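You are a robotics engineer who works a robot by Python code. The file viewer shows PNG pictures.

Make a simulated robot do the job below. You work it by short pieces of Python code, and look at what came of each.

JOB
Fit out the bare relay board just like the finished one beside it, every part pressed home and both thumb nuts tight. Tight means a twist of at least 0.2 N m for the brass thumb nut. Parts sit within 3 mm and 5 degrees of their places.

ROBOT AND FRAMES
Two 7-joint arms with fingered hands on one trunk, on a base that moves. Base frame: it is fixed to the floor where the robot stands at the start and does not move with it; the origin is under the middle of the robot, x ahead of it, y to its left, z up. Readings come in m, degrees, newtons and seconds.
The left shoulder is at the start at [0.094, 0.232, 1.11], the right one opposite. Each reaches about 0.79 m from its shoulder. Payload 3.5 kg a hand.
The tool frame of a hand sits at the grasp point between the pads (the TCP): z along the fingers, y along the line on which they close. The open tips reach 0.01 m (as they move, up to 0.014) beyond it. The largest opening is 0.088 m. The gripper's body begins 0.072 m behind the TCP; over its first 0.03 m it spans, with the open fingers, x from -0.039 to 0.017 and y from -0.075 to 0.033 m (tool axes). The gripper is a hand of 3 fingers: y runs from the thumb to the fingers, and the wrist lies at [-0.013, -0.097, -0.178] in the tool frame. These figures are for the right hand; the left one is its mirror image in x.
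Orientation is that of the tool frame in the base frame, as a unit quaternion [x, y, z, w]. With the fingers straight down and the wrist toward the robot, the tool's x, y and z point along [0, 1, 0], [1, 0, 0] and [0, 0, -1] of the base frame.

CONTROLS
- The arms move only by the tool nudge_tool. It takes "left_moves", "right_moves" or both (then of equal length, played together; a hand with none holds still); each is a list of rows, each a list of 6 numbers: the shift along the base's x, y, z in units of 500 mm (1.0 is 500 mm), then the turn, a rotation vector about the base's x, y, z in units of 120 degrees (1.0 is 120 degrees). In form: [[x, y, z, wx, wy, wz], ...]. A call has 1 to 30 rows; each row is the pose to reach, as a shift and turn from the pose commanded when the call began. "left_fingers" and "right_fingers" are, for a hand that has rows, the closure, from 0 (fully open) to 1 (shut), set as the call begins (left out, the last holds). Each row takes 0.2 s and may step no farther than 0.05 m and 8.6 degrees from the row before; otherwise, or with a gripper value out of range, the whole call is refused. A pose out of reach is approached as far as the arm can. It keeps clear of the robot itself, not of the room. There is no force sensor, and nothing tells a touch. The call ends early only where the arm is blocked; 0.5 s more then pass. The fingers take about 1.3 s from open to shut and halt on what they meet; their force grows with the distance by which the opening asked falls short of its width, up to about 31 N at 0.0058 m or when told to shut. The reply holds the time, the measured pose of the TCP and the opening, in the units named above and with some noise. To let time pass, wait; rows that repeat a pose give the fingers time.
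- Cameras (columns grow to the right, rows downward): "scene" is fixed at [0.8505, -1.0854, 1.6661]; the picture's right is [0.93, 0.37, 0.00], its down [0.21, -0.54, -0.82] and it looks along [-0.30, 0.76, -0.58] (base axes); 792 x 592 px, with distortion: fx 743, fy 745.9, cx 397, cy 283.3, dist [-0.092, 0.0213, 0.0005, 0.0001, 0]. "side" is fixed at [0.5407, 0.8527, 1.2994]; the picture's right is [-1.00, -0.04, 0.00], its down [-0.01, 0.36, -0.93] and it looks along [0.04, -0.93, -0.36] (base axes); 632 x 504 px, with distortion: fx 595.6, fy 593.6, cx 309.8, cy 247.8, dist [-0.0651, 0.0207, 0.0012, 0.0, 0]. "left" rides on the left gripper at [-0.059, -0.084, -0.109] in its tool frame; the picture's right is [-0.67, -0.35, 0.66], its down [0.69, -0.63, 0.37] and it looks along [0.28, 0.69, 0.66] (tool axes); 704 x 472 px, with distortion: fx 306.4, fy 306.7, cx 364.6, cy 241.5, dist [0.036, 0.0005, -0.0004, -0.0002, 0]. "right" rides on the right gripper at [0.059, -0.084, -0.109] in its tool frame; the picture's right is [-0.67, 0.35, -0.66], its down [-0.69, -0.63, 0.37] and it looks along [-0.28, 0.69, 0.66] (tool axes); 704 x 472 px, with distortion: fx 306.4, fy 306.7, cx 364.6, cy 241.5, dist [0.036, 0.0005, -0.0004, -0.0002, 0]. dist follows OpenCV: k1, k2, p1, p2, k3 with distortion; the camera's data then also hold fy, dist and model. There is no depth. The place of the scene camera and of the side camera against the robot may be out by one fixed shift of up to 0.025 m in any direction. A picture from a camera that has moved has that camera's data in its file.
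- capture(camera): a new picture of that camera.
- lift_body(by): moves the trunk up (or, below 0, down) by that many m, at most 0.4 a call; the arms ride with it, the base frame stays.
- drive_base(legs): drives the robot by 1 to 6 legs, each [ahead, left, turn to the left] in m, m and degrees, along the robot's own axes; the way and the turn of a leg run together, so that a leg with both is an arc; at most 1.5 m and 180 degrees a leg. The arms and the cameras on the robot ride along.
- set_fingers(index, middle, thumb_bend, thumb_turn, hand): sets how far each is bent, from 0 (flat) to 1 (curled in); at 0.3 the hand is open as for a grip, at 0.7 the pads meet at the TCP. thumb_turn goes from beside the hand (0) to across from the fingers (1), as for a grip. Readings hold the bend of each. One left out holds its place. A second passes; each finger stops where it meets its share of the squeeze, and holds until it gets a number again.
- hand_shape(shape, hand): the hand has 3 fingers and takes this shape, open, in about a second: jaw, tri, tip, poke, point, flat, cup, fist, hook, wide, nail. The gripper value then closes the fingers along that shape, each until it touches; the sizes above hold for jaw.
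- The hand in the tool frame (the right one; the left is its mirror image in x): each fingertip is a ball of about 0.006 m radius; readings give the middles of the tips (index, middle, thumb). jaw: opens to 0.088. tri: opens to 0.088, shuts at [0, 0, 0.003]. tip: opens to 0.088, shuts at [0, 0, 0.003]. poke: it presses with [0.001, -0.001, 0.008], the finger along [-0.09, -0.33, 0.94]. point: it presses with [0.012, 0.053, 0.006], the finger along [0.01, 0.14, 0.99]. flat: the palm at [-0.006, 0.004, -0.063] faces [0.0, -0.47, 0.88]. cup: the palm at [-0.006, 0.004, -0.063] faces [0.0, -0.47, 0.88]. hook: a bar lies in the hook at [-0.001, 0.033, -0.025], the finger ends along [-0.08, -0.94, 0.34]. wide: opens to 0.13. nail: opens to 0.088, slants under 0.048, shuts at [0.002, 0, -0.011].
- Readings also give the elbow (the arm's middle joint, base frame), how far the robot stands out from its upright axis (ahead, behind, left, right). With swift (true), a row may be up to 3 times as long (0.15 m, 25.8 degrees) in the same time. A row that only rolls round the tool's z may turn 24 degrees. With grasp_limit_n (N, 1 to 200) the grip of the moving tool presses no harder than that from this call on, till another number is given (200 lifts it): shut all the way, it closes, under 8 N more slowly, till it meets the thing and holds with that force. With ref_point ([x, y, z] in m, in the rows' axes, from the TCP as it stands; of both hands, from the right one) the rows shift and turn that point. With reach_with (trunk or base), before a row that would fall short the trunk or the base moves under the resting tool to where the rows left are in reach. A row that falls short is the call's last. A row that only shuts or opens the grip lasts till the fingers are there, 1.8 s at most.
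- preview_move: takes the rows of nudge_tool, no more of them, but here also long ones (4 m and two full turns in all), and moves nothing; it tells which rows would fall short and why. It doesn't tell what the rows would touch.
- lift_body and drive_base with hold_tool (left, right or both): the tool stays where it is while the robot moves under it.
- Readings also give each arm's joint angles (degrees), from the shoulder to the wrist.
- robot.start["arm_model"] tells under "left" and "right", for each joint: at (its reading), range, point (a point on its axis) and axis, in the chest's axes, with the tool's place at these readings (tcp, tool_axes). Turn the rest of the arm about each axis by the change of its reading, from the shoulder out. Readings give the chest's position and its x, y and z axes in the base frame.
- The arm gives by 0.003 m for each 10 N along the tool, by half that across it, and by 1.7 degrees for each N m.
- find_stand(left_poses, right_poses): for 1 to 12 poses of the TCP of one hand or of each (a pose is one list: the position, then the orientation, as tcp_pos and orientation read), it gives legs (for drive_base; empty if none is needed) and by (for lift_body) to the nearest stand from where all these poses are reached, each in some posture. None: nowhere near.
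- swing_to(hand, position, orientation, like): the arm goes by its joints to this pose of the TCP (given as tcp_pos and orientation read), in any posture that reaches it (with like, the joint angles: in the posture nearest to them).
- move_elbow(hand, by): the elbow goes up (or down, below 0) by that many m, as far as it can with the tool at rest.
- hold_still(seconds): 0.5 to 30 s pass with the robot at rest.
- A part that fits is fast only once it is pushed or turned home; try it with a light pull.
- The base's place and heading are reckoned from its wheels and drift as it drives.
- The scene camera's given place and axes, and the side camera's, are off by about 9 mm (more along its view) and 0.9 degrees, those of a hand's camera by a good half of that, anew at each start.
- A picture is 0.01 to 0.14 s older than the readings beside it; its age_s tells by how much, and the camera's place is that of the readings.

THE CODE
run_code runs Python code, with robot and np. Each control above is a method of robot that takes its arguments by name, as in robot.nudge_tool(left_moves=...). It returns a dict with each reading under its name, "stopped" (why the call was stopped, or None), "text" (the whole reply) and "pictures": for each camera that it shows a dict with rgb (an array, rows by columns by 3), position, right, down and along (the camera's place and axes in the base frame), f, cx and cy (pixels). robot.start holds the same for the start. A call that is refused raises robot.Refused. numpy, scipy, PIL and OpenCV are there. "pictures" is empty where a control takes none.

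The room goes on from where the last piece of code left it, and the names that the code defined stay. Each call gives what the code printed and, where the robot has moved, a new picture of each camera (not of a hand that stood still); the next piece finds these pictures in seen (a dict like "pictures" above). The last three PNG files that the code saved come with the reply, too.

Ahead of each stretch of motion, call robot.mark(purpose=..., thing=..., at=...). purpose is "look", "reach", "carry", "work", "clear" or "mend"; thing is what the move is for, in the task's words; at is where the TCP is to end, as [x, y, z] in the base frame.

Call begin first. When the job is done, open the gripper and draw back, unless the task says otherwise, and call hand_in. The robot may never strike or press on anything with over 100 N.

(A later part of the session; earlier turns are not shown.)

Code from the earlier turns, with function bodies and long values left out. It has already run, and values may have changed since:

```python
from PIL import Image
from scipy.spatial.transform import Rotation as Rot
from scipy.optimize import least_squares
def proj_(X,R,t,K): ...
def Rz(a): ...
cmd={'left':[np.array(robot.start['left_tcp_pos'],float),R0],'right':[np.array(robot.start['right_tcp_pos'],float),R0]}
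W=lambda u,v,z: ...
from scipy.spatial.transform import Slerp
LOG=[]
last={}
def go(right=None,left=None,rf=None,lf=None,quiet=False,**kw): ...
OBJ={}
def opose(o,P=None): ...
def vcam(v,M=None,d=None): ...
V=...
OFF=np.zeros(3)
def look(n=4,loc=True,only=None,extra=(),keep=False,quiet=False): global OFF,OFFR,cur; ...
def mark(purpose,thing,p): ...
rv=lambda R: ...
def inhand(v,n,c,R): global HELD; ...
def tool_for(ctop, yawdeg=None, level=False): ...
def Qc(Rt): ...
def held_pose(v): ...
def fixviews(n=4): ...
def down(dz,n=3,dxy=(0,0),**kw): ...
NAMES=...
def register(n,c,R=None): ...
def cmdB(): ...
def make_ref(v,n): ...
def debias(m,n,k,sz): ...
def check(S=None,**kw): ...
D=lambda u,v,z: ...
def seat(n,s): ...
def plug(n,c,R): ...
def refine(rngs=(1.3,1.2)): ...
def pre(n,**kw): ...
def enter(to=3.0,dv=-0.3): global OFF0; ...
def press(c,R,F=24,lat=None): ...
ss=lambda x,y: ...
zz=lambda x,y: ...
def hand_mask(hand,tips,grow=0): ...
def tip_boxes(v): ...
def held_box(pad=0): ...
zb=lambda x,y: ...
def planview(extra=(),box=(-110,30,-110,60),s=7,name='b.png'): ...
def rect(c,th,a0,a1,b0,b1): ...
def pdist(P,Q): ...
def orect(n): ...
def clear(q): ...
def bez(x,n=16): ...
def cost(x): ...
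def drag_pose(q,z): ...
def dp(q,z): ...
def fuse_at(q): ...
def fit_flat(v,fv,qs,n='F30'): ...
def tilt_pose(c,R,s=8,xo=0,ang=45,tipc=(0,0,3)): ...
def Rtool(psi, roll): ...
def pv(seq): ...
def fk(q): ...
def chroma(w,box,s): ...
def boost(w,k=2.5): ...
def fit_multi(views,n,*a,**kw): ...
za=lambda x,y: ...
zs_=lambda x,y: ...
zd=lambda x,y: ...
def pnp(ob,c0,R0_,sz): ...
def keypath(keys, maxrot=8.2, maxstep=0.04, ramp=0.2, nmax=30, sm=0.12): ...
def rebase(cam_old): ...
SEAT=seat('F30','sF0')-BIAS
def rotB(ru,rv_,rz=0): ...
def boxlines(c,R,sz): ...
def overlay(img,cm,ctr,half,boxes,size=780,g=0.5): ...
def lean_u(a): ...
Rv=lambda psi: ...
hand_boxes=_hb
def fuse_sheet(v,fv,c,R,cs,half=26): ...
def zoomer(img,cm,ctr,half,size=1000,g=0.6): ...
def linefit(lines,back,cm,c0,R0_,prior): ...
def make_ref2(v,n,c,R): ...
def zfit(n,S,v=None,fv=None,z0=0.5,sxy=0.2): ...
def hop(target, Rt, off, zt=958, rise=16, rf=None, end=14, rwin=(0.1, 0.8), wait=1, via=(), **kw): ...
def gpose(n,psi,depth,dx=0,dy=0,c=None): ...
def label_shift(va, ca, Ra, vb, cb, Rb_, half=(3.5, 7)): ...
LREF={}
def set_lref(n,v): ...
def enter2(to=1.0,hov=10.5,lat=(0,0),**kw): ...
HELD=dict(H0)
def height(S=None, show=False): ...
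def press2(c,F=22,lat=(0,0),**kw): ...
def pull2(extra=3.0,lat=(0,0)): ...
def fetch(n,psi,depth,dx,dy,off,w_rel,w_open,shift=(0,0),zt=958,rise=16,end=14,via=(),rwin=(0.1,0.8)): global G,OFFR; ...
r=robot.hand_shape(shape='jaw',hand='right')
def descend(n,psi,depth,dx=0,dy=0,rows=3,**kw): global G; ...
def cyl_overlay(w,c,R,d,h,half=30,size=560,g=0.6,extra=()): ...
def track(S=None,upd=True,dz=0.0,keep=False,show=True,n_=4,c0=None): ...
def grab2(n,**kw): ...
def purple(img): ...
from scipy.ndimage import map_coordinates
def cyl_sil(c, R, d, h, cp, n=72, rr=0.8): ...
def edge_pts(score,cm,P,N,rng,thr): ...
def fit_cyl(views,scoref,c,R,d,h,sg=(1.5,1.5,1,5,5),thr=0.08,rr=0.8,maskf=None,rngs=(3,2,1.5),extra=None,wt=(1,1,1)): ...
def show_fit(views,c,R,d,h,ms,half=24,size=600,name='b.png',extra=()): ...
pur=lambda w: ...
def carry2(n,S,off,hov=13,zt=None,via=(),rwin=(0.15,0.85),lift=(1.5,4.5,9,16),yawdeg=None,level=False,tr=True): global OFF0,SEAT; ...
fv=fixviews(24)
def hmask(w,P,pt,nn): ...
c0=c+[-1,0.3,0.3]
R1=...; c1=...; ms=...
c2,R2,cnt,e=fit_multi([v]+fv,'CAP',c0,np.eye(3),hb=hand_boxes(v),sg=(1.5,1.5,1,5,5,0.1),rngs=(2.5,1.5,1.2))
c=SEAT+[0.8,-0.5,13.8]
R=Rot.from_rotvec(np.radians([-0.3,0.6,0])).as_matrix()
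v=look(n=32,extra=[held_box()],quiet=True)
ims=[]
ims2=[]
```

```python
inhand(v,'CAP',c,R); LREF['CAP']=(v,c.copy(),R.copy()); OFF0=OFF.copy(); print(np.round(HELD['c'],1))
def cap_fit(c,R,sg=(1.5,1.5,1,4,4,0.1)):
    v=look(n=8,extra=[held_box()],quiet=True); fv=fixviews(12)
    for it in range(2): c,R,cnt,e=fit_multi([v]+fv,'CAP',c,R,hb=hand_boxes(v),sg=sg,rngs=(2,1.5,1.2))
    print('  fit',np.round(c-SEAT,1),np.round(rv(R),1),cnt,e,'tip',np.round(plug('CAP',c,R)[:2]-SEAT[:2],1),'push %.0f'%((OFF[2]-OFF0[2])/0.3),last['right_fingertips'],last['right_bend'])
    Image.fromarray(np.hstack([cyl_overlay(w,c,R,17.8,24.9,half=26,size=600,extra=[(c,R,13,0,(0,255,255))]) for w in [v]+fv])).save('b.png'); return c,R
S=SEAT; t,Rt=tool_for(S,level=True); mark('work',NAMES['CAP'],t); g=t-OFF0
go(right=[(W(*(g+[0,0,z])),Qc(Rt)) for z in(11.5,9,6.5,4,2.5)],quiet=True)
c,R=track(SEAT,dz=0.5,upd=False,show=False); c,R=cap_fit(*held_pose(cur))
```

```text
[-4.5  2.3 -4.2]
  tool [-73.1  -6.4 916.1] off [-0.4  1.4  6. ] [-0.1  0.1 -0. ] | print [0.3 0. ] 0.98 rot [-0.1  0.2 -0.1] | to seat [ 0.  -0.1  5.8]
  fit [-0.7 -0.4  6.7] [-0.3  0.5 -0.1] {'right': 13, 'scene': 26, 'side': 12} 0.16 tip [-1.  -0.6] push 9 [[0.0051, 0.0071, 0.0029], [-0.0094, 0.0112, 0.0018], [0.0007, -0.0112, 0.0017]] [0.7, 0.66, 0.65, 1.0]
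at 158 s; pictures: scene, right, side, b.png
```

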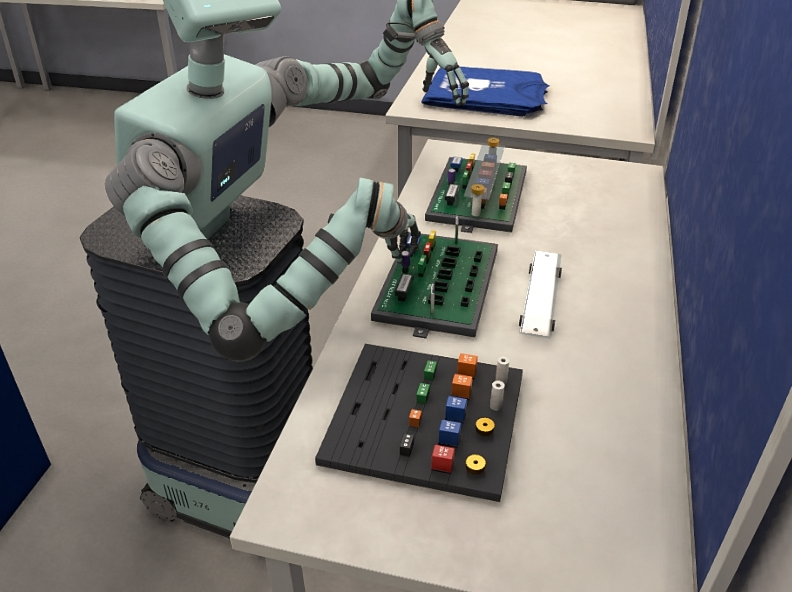

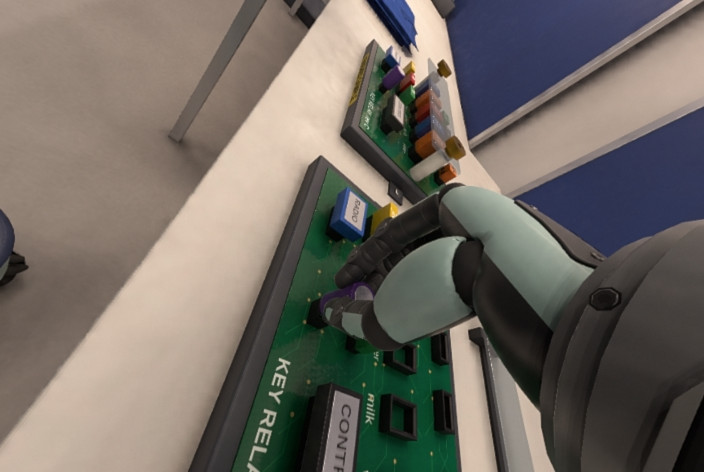

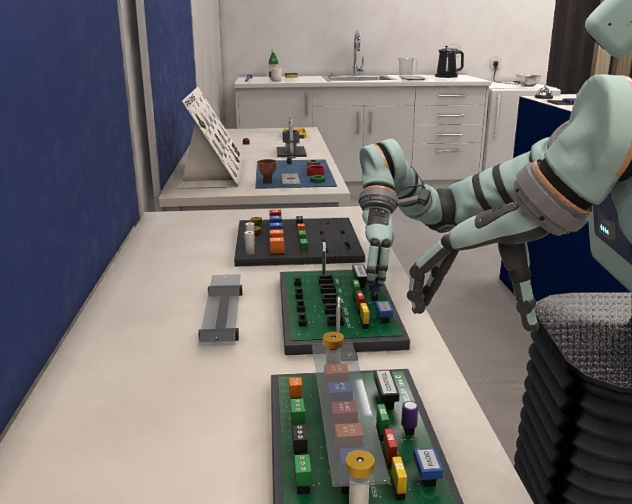

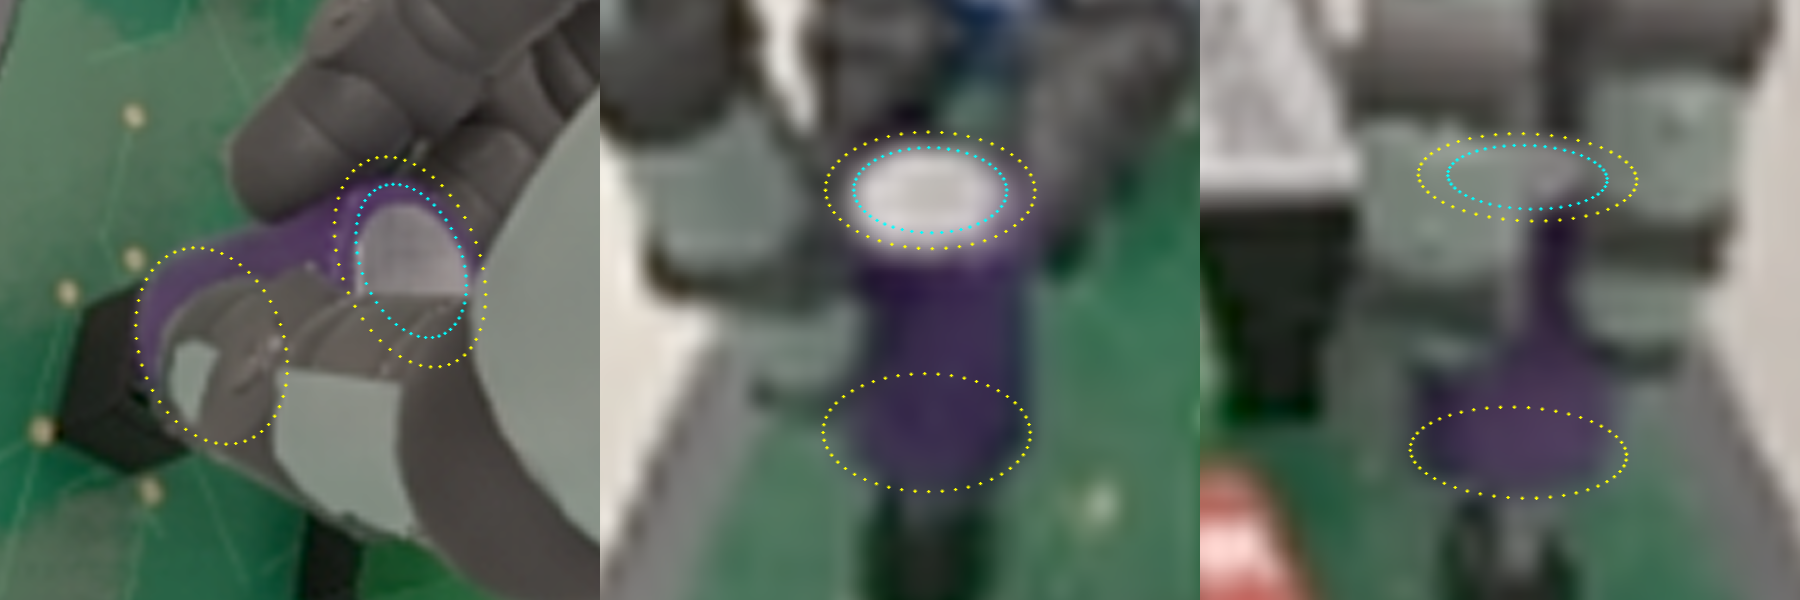

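```python
def circ_pts(w,score,c,R,d,rng,thr,n=60):
    a=np.linspace(0,2*np.pi,n,endpoint=False); N=np.c_[np.cos(a),np.sin(a),0*a]@R.T; P=c+N*d/2
    pt,nn,ok,sc=edge_pts(score,vcam(w),P,N,rng,thr); return P,pt,nn,ok
def fit_disc(views,c,R,d=13.2,fixd=False,zsg=3):
    x=np.zeros(3+len(views))
    for rng in(4,2.5,1.5):
        ms=[]
        for i,w in enumerate(views):
            P,pt,nn,ok=circ_pts(w,-purple(w['rgb']) if w['cam']=='right' else w['rgb'].mean(2)/255,c+x[:3],R,d,rng if w['cam']=='right' else 1.3,0.1)
            ms.append((P[ok]-c-x[:3],pt[ok],nn[ok],vcam(w)))
        f=lambda x:np.concatenate([(((proj_(c+x[:3]+L,*cm)-pt)*nn).sum(1)-x[3+i])/0.3 for i,(L,pt,nn,cm) in enumerate(ms)]+[x[:3]/[3,3,zsg],x[3:]/[0.15 if w['cam']=='right' else 1 for w in views]])
        x=least_squares(f,x,loss='cauchy',f_scale=1.5).x
    return c+x[:3],[len(m[0]) for m in ms],np.round(x[3:],2)
cc,RR=opose(OBJ['CAP'])[:2]; vo=[w for w in V if w['cam']=='right' and 'CAP' not in w['gone']][-1]
for d_ in(12.6,13.2): q=fit_disc([vo,V[0]],cc,RR,d_); print('ref',d_,np.round(q[0]-cc,2),q[1:])
v=cur; fv=fixviews(16)
q=fit_disc([v,fv[0]],c+[0,-1,-0.5],R,12.9); print(np.round(q[0]-SEAT,2),q[1:])
Image.fromarray(np.hstack([cyl_overlay(w,q[0]-[0,0,0.4],np.eye(3),17.4,24.9,half=26,size=600,extra=[(q[0],R,12.9,0,(0,255,255))]) for w in [v]+fv])).save('b.png')
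```

```text
ref 12.6 [-0.05  0.26  0.12] ([60, 60], array([-0.85, -0.37]))
ref 13.2 [-0.05  0.26  0.14] ([60, 60], array([-0.31, -0.18]))
[-0.55 -2.8   7.36] ([30, 60], array([-1.05, -0.12]))
at 158 s; pictures: b.png
```

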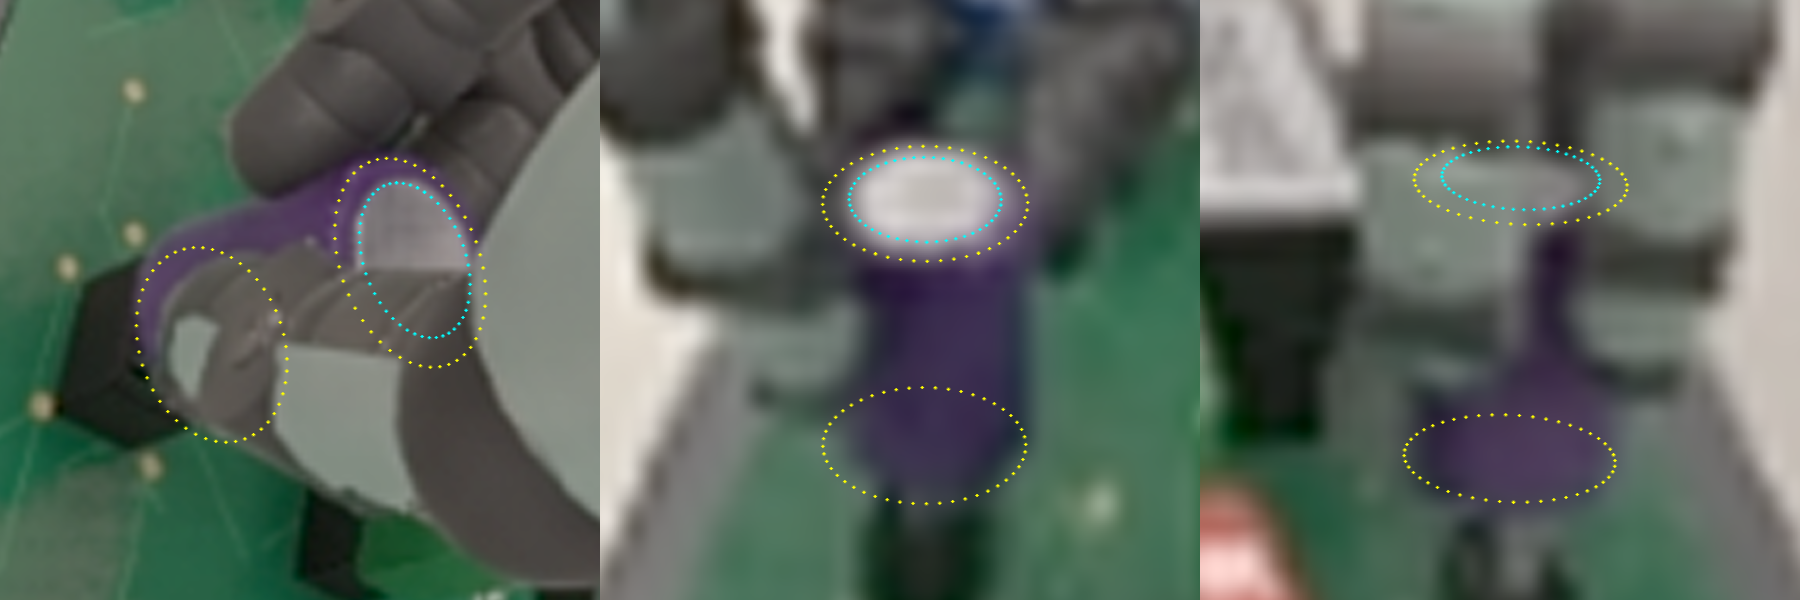

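```python
c=SEAT+[-0.6,-2.4,6.5]; R=Rot.from_rotvec(np.radians([3.2,0,0])).as_matrix(); inhand(v,'CAP',c,R); LREF['CAP']=(v,c.copy(),R.copy())
t,Rt=tool_for(SEAT,level=True); g=t-OFF0; print(np.round(g-cmdB(),1))
Q=Qc(Rt); Qm=Slerp([0,1],Rot.from_quat([cmd['right'][1].as_quat(),Q.as_quat()]))(0.5); p=cmdB()
go(right=[(W(*((p+g)/2*[1,1,0]+[0,0,g[2]+4.2])),Qm),(W(*(g+[0.1,0,4])),Q),(W(*(g+[0.3,0,1.5])),Q),(W(*(g+[0.4,0,-1])),Q)],quiet=True,grasp_limit_n=16)
c,R=track(SEAT,dz=0.3,upd=False,show=False)
def cap_show(c,R):
    v=cur; fv=fixviews(12); q=fit_disc([v,fv[0]],c,R,13.3,zsg=0.5); print('  disc',np.round(q[0]-SEAT-[0,0.26,0.13],2),q[1:],'push %.0f'%((OFF[2]-OFF0[2])/0.3),last['right_fingertips'],last['right_bend'])
    Image.fromarray(np.hstack([cyl_overlay(w,c,R,17.4,24.9,half=26,size=600,extra=[(c,R,13.3,0,(0,255,255))]) for w in [v]+fv])).save('b.png')
cap_show(c,R)
```

```text
[ 0.3  2.  -3.8]
  tool [-73.   -5.2 914.8] off [-1.   0.6  9.5] [ 0.1 -0.3 -0.2] | print [0.3 0. ] 0.97 rot [ 0.2 -0.4 -0. ] | to seat [-0.3 -0.9  5.6]
  disc [-0.34 -1.49  6.41] ([29, 60], array([-0.09, -0.04])) push 21 [[0.0049, 0.0057, 0.0024], [-0.01, 0.0108, 0.002], [-0.0004, -0.0121, 0.0013]] [0.71, 0.66, 0.65, 1.0]
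at 159 s; pictures: scene, side, b.png
```

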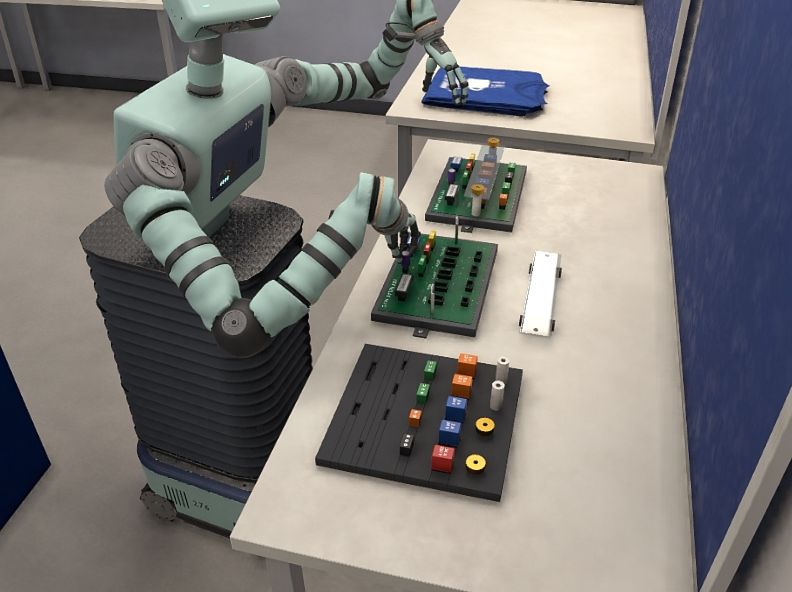

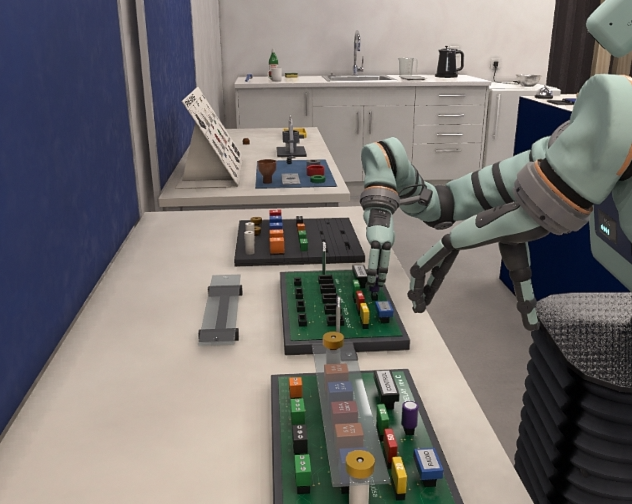

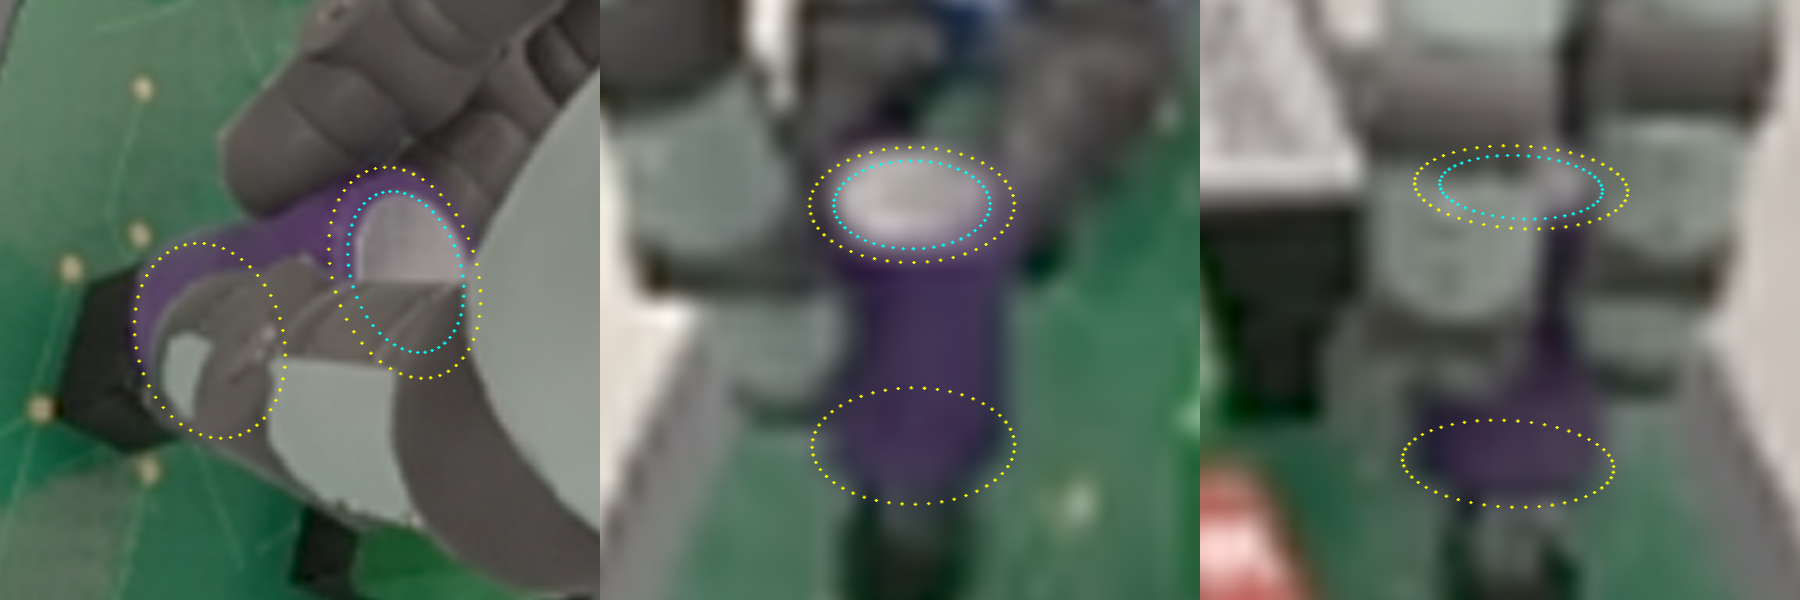

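```python
c=SEAT+[-0.35,-1.35,6.2]; R=held_pose(cur)[1]; inhand(cur,'CAP',c,R); HELD['c']=HELD['c']+[0,0,0.9]
t,Rt=tool_for(SEAT,level=True); g=t-OFF0; print(np.round(g-cmdB(),1)); Q=Qc(Rt); p=cmdB()
go(right=[(W(*np.r_[p[:2],g[2]+4]),Q),(W(*np.r_[(p+g)[:2]/2,g[2]+7.5]),Q)]+[(W(*(g+[du,dv,z])),Q) for du,dv,z in((0,0,8),(0,0,7),(0.1,0.1,5),(0.3,0.3,2.5))],quiet=True,grasp_limit_n=14)
c,R=track(SEAT,dz=0.5,upd=False,show=False); cap_show(c,R)
```

```text
[-0.7  0.5  1. ]
  tool [-73.5  -3.8 915. ] off [-1.1  1.2  6.2] [ 0.2 -0.1  0.1] | print [-0.3  0.3] 0.94 rot [0.1 0.2 0.4] | to seat [-1.   0.4  6. ]
  disc [-0.07  0.68  5.54] ([30, 60], array([ 0.12, -0.  ])) push 10 [[0.0042, 0.007, 0.0023], [-0.0103, 0.012, 0.0033], [-0.0004, -0.0121, 0.0013]] [0.7, 0.65, 0.65, 1.0]
at 161 s; pictures: scene, side, b.png
```

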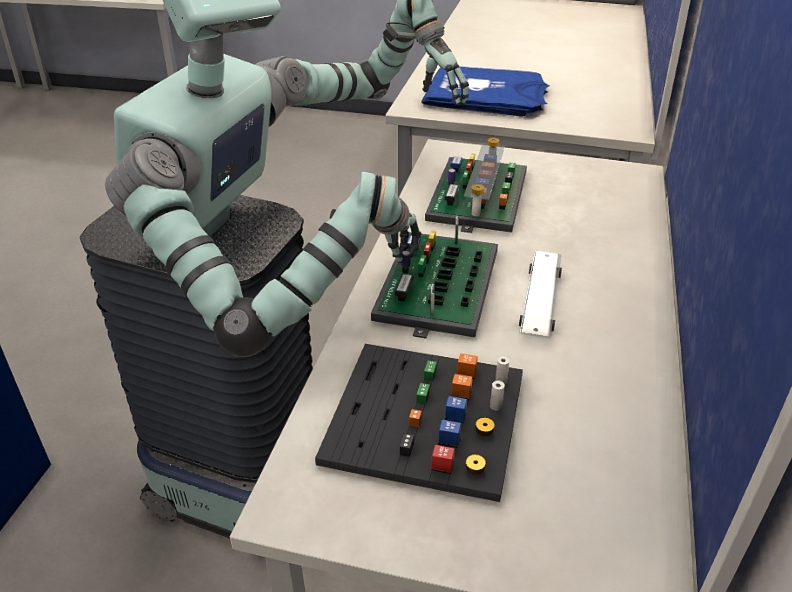

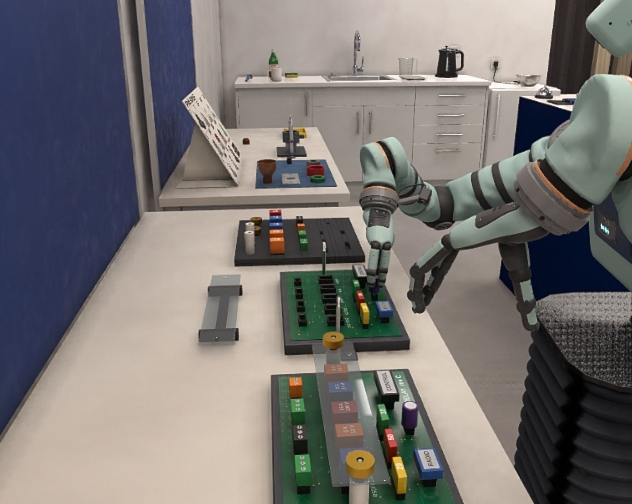

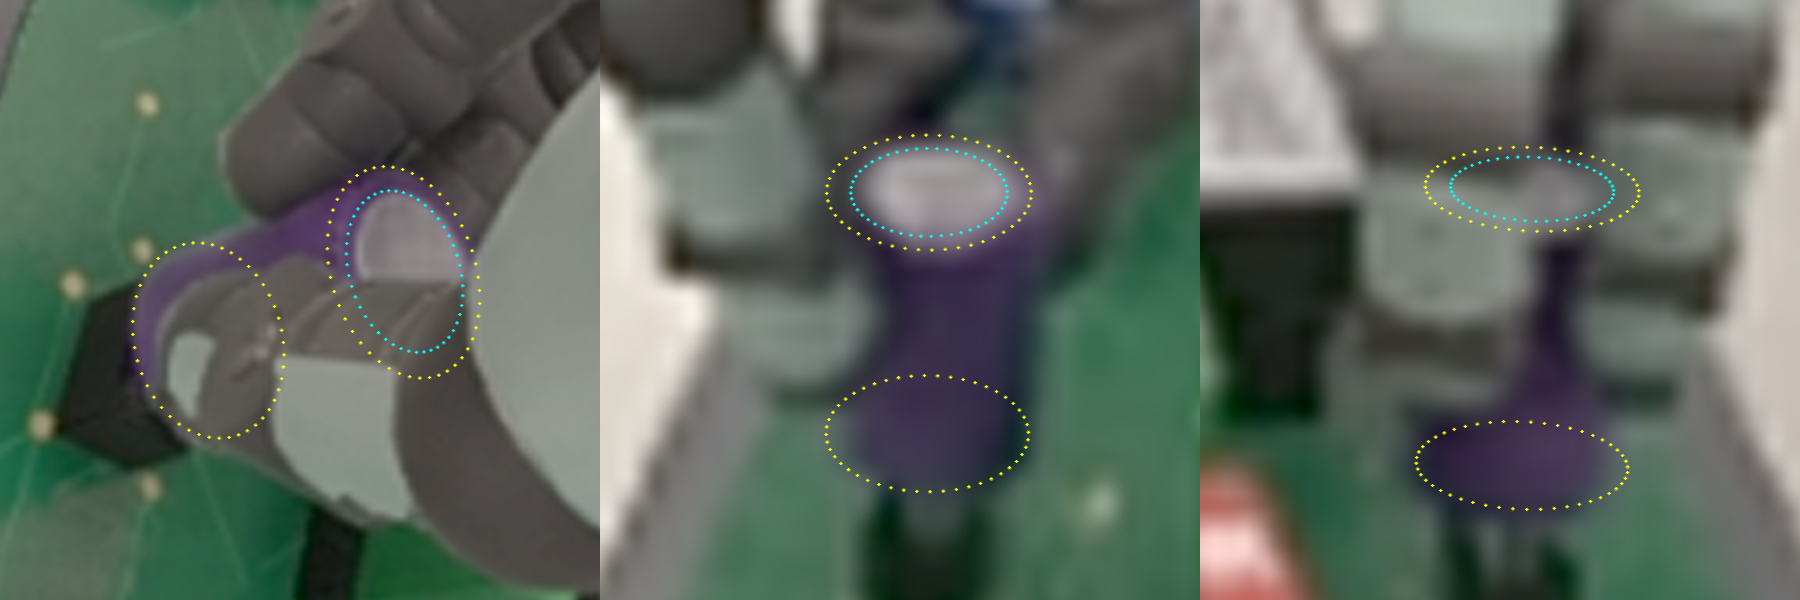

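```python
c=SEAT+[-0.1,0.5,5.5]; R=held_pose(cur)[1]; inhand(cur,'CAP',c,R); LREF['CAP']=(cur,c.copy(),R.copy())
def twist(seq,axis):
    # seq: (angle about the vertical through axis (B mm), du, dv, dz) from the commanded pose
    p,Q=cmd['right']; a=W(*(np.array(axis,float)-OFF)); out=[]
    for th,du,dv,dz in seq:
        Rr=Rot.from_rotvec([0,0,np.radians(th)]); out.append((a+Rr.apply(p-a)+D(du,dv,dz),Rr*Q))
    return out
go(right=twist([(3,0,0,-0.8),(-3,0.2,0,-2),(0,0.4,0,-3.5)],c),quiet=True,grasp_limit_n=16)
c,R=track(SEAT,dz=0.3,upd=False,show=False); cap_show(c,R)
```

```text
tool [-73.2  -3.4 913.2] off [-1.2  1.6  7.9] [ 0.2 -0.1 -0.3] | print [ 0.2 -0.1] 0.95 rot [0.1 0.2 0. ] | to seat [0.4 0.7 4. ]
  disc [0.57 0.64 4.35] ([28, 60], array([0.11, 0.07])) push 16 [[0.0045, 0.006, 0.0026], [-0.009, 0.012, 0.0022], [-0.0004, -0.0121, 0.0013]] [0.71, 0.66, 0.66, 1.0]
at 162 s; pictures: scene, side, b.png
```

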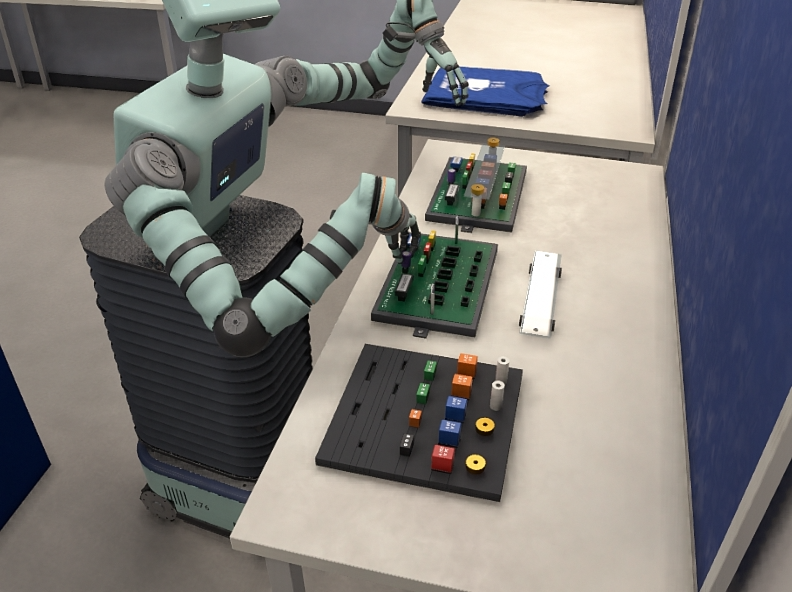

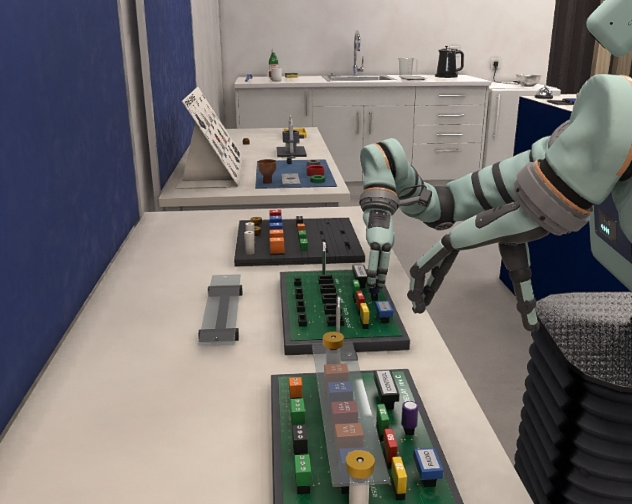

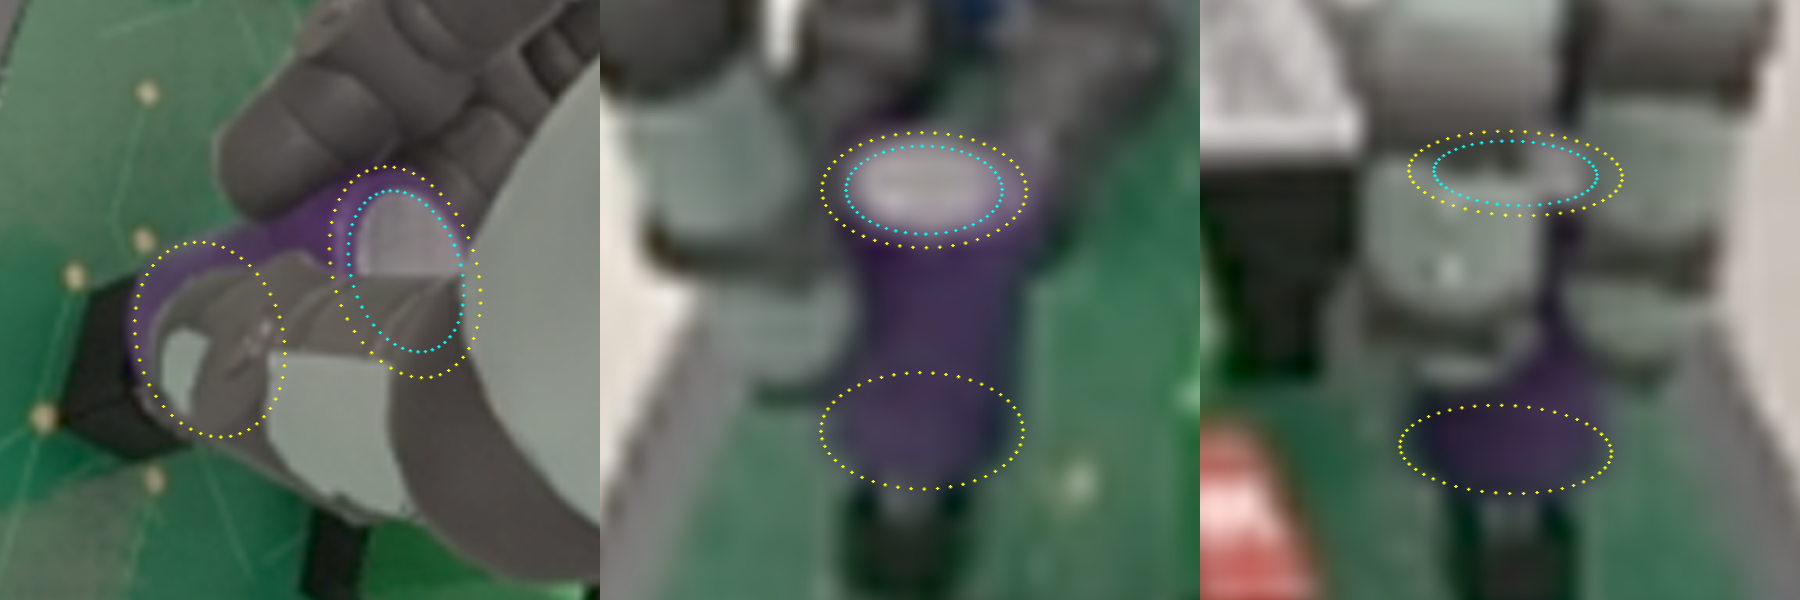

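```python
go(right=twist([(1.5,-0.1,-0.2,-2.2),(-1.5,-0.1,-0.4,-4.8),(0,0,-0.4,-7.3)],c),quiet=True,grasp_limit_n=18)
c,R=track(SEAT,dz=0.4,upd=False,show=False); cap_show(c,R)
```

```text
tool [-73.2  -3.6 907.7] off [-1.2  1.8  9.7] [ 0.4 -0.1 -0.1] | print [-0.7  0.3] 0.81 rot [0.3 0.2 0.2] | to seat [-0.6  1.  -1.1]
  disc [0.04 0.09 0.3 ] ([26, 60], array([ 0.01, -0.06])) push 22 [[0.0052, 0.004, 0.0025], [-0.0095, 0.0114, 0.0025], [0.0011, -0.0098, 0.0024]] [0.71, 0.67, 0.65, 1.0]
at 163 s; pictures: scene, right, side, b.png
```

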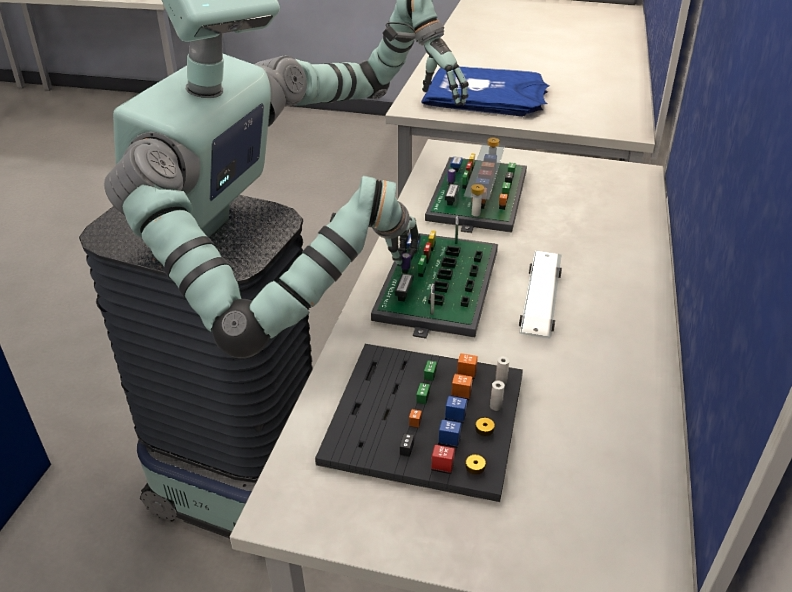

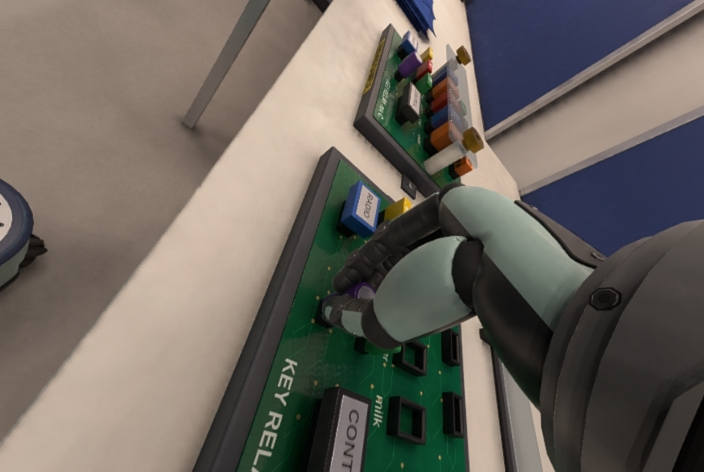

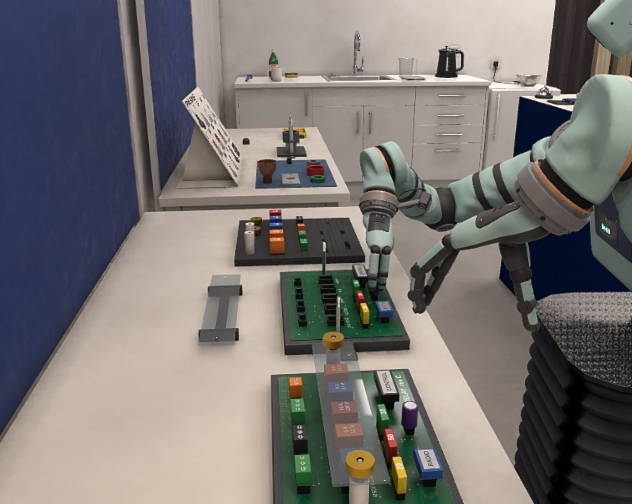

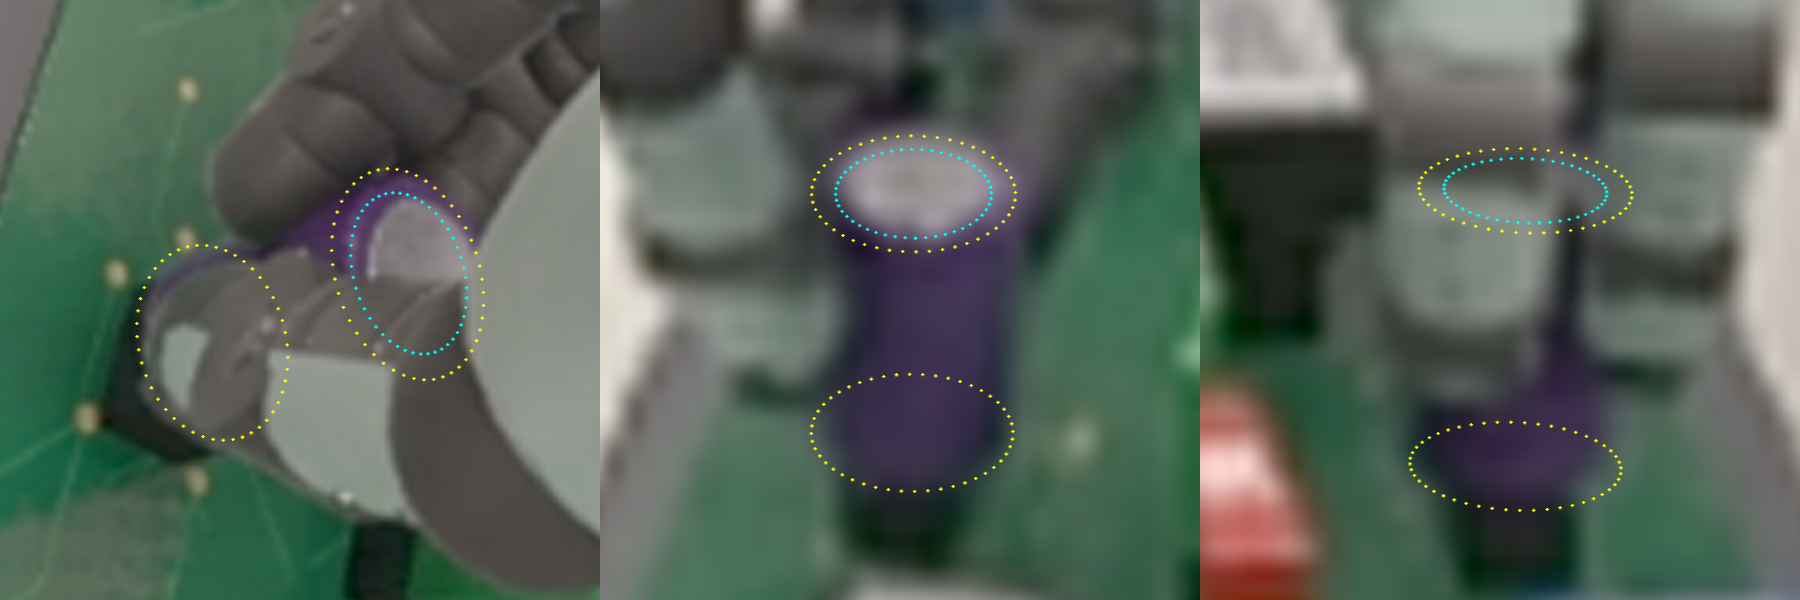

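```python
c=SEAT+[0,0.2,0.2]; inhand(cur,'CAP',c,np.eye(3)); LREF['CAP']=(cur,c.copy(),np.eye(3))
down(1.6,2,quiet=True); look(extra=[held_box()],quiet=True); print(np.round(cur['t'],1)); cap_show(c,np.eye(3))
down(-(OFF[2]-OFF0[2]+2.8),3,dxy=(-0.8,0),quiet=True); look(extra=[held_box()],quiet=True); print(np.round(cur['t'],1)); cap_show(c,np.eye(3))
```

```text
[-73.7  -3.4 907.1]
  disc [-0.29  0.03  0.22] ([25, 60], array([-0.06, -0.06])) push 25 [[0.0052, 0.004, 0.0025], [-0.0095, 0.0114, 0.0025], [0.002, -0.0097, 0.0022]] [0.71, 0.67, 0.65, 1.0]
[-73.2  -3.8 909.1]
  disc [ 0.84 -0.08  0.48] ([24, 60], array([ 0.08, -0.15])) push -3 [[0.0052, 0.004, 0.0025], [-0.0087, 0.0123, 0.0027], [0.002, -0.0097, 0.0022]] [0.71, 0.66, 0.65, 1.0]
at 164 s; pictures: scene, side, b.png
```

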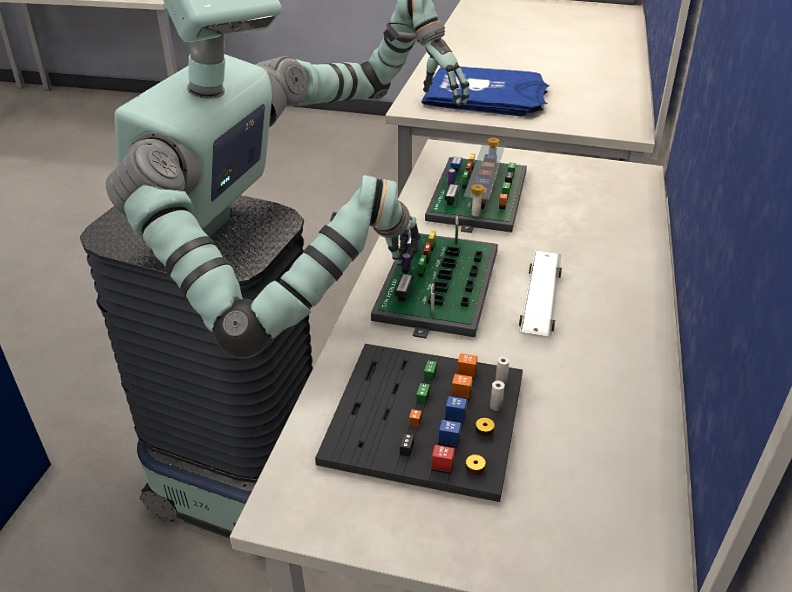

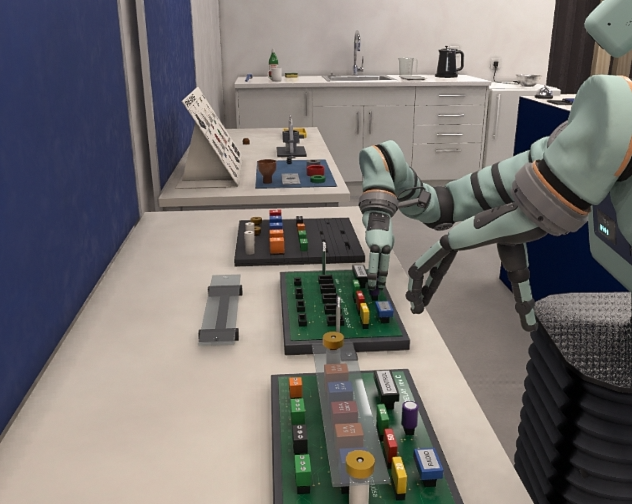

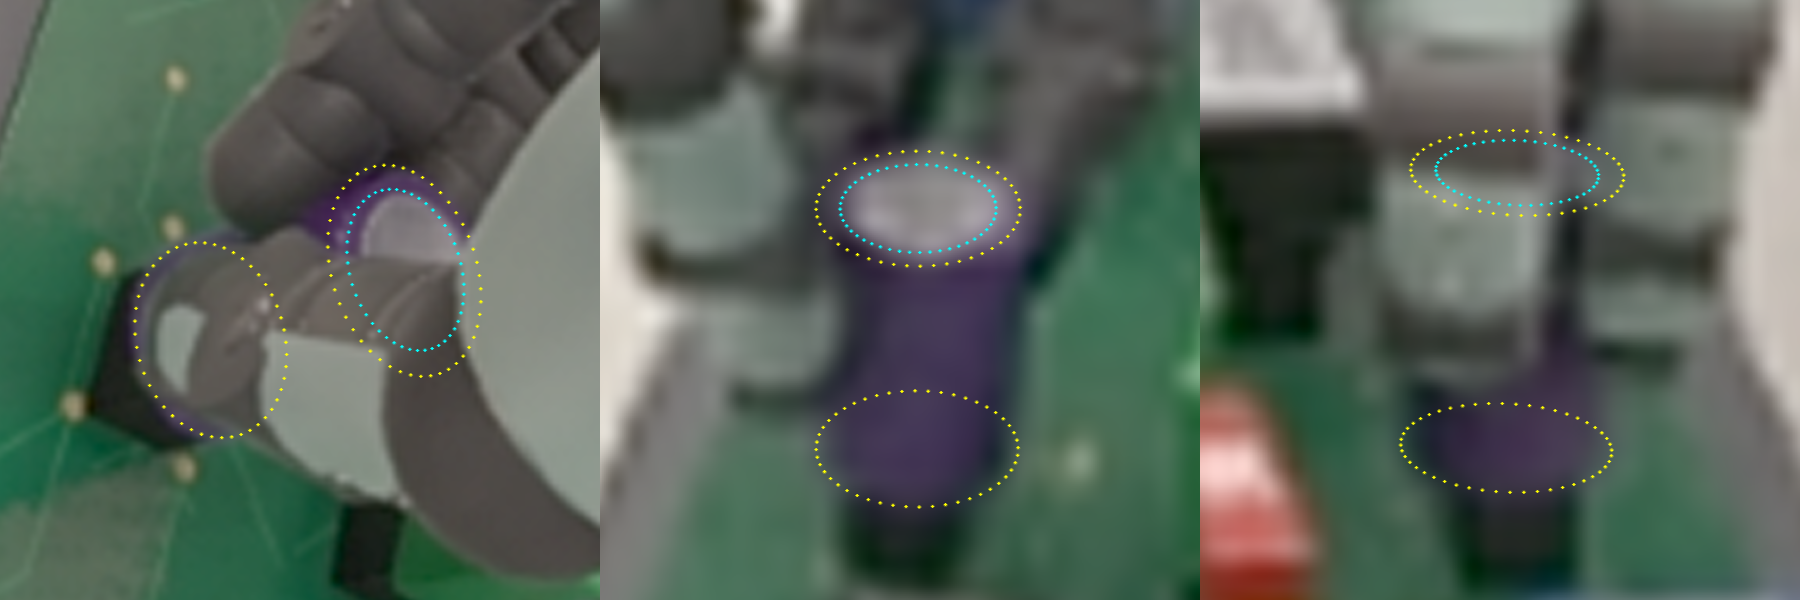

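```python
register('CAP',SEAT+[0,0,0])
print([(L['r']['time_s'],L['r']['right_grip_width']) for L in LOG[:16]])
print(OBJ['SP1'],opose(OBJ['SP1']),opose(OBJ['studm']),opose(OBJ['studp']))
OFFR=np.array([-0.1,0,-0.2])
v=fetch('SP1',0,10,2,-0.3,np.array([0.9,1.4,3.4]),24,30,shift=(0.8,0),zt=966,rise=20,end=17,rwin=(0.05,0.85))
print(last['right_joint angles'])
c0,R0_,sz=opose(OBJ['SP1']); Image.fromarray(np.hstack([cyl_overlay(w,c0,R0_,sz[0],sz[2],half=36,size=600) for w in [cur]+fixviews()])).save('a.png')
```

```text
[(4.1, 0.0346), (6.5, 0.0346), (7.4, 0.03), (8.5, 0.0198), (9.5, 0.0153), (12.1, 0.0152), (13.6, 0.0152), (14.6, 0.0153), (15.1, 0.0153), (16.2, 0.0152), (18.2, 0.031), (21.9, 0.0314), (23.0, 0.0181), (27.5, 0.0143), (29.6, 0.0153), (30.9, 0.0147)]
{'kind': 'cyl', 'u': 'SP1.u', 'v': 'SP1.v', 'zt': 'SP.z', 'a': 'SP.a', 'b': 'SP.a', 'h': 'SP.h', 'yaw': 'zero', 'grp': 'part'} (array([ 143.9497, -248.1523,  919.4335]), array([[1., 0., 0.],
       [0., 1., 0.],
       [0., 0., 1.]]), array([17.9269, 17.9269, 43.8223])) (array([   5.9864, -116.6728,  941.5423]), array([[1., 0., 0.],
       [0., 1., 0.],
       [0., 0., 1.]]), array([ 5.9244,  5.9244, 60.9999])) (array([  5.3975, 109.1594, 941.5423]), array([[1., 0., 0.],
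       [0., 1., 0.],
       [0., 0., 1.]]), array([ 5.9244,  5.9244, 60.9999]))
look (474, 0.21) tool [ 142.7 -246.3  929.2] vis-nom [-0.1 -0.5 -0.2] off [-0.1  1.2  3.2] [-0.11 -0.09  0.  ] tcp-reading [-0.4  0.  -1.2]
[73.6, 42.8, -28.0, 64.5, 74.7, -88.8, 41.9]
at 170 s; pictures: scene, right, side, a.png
```

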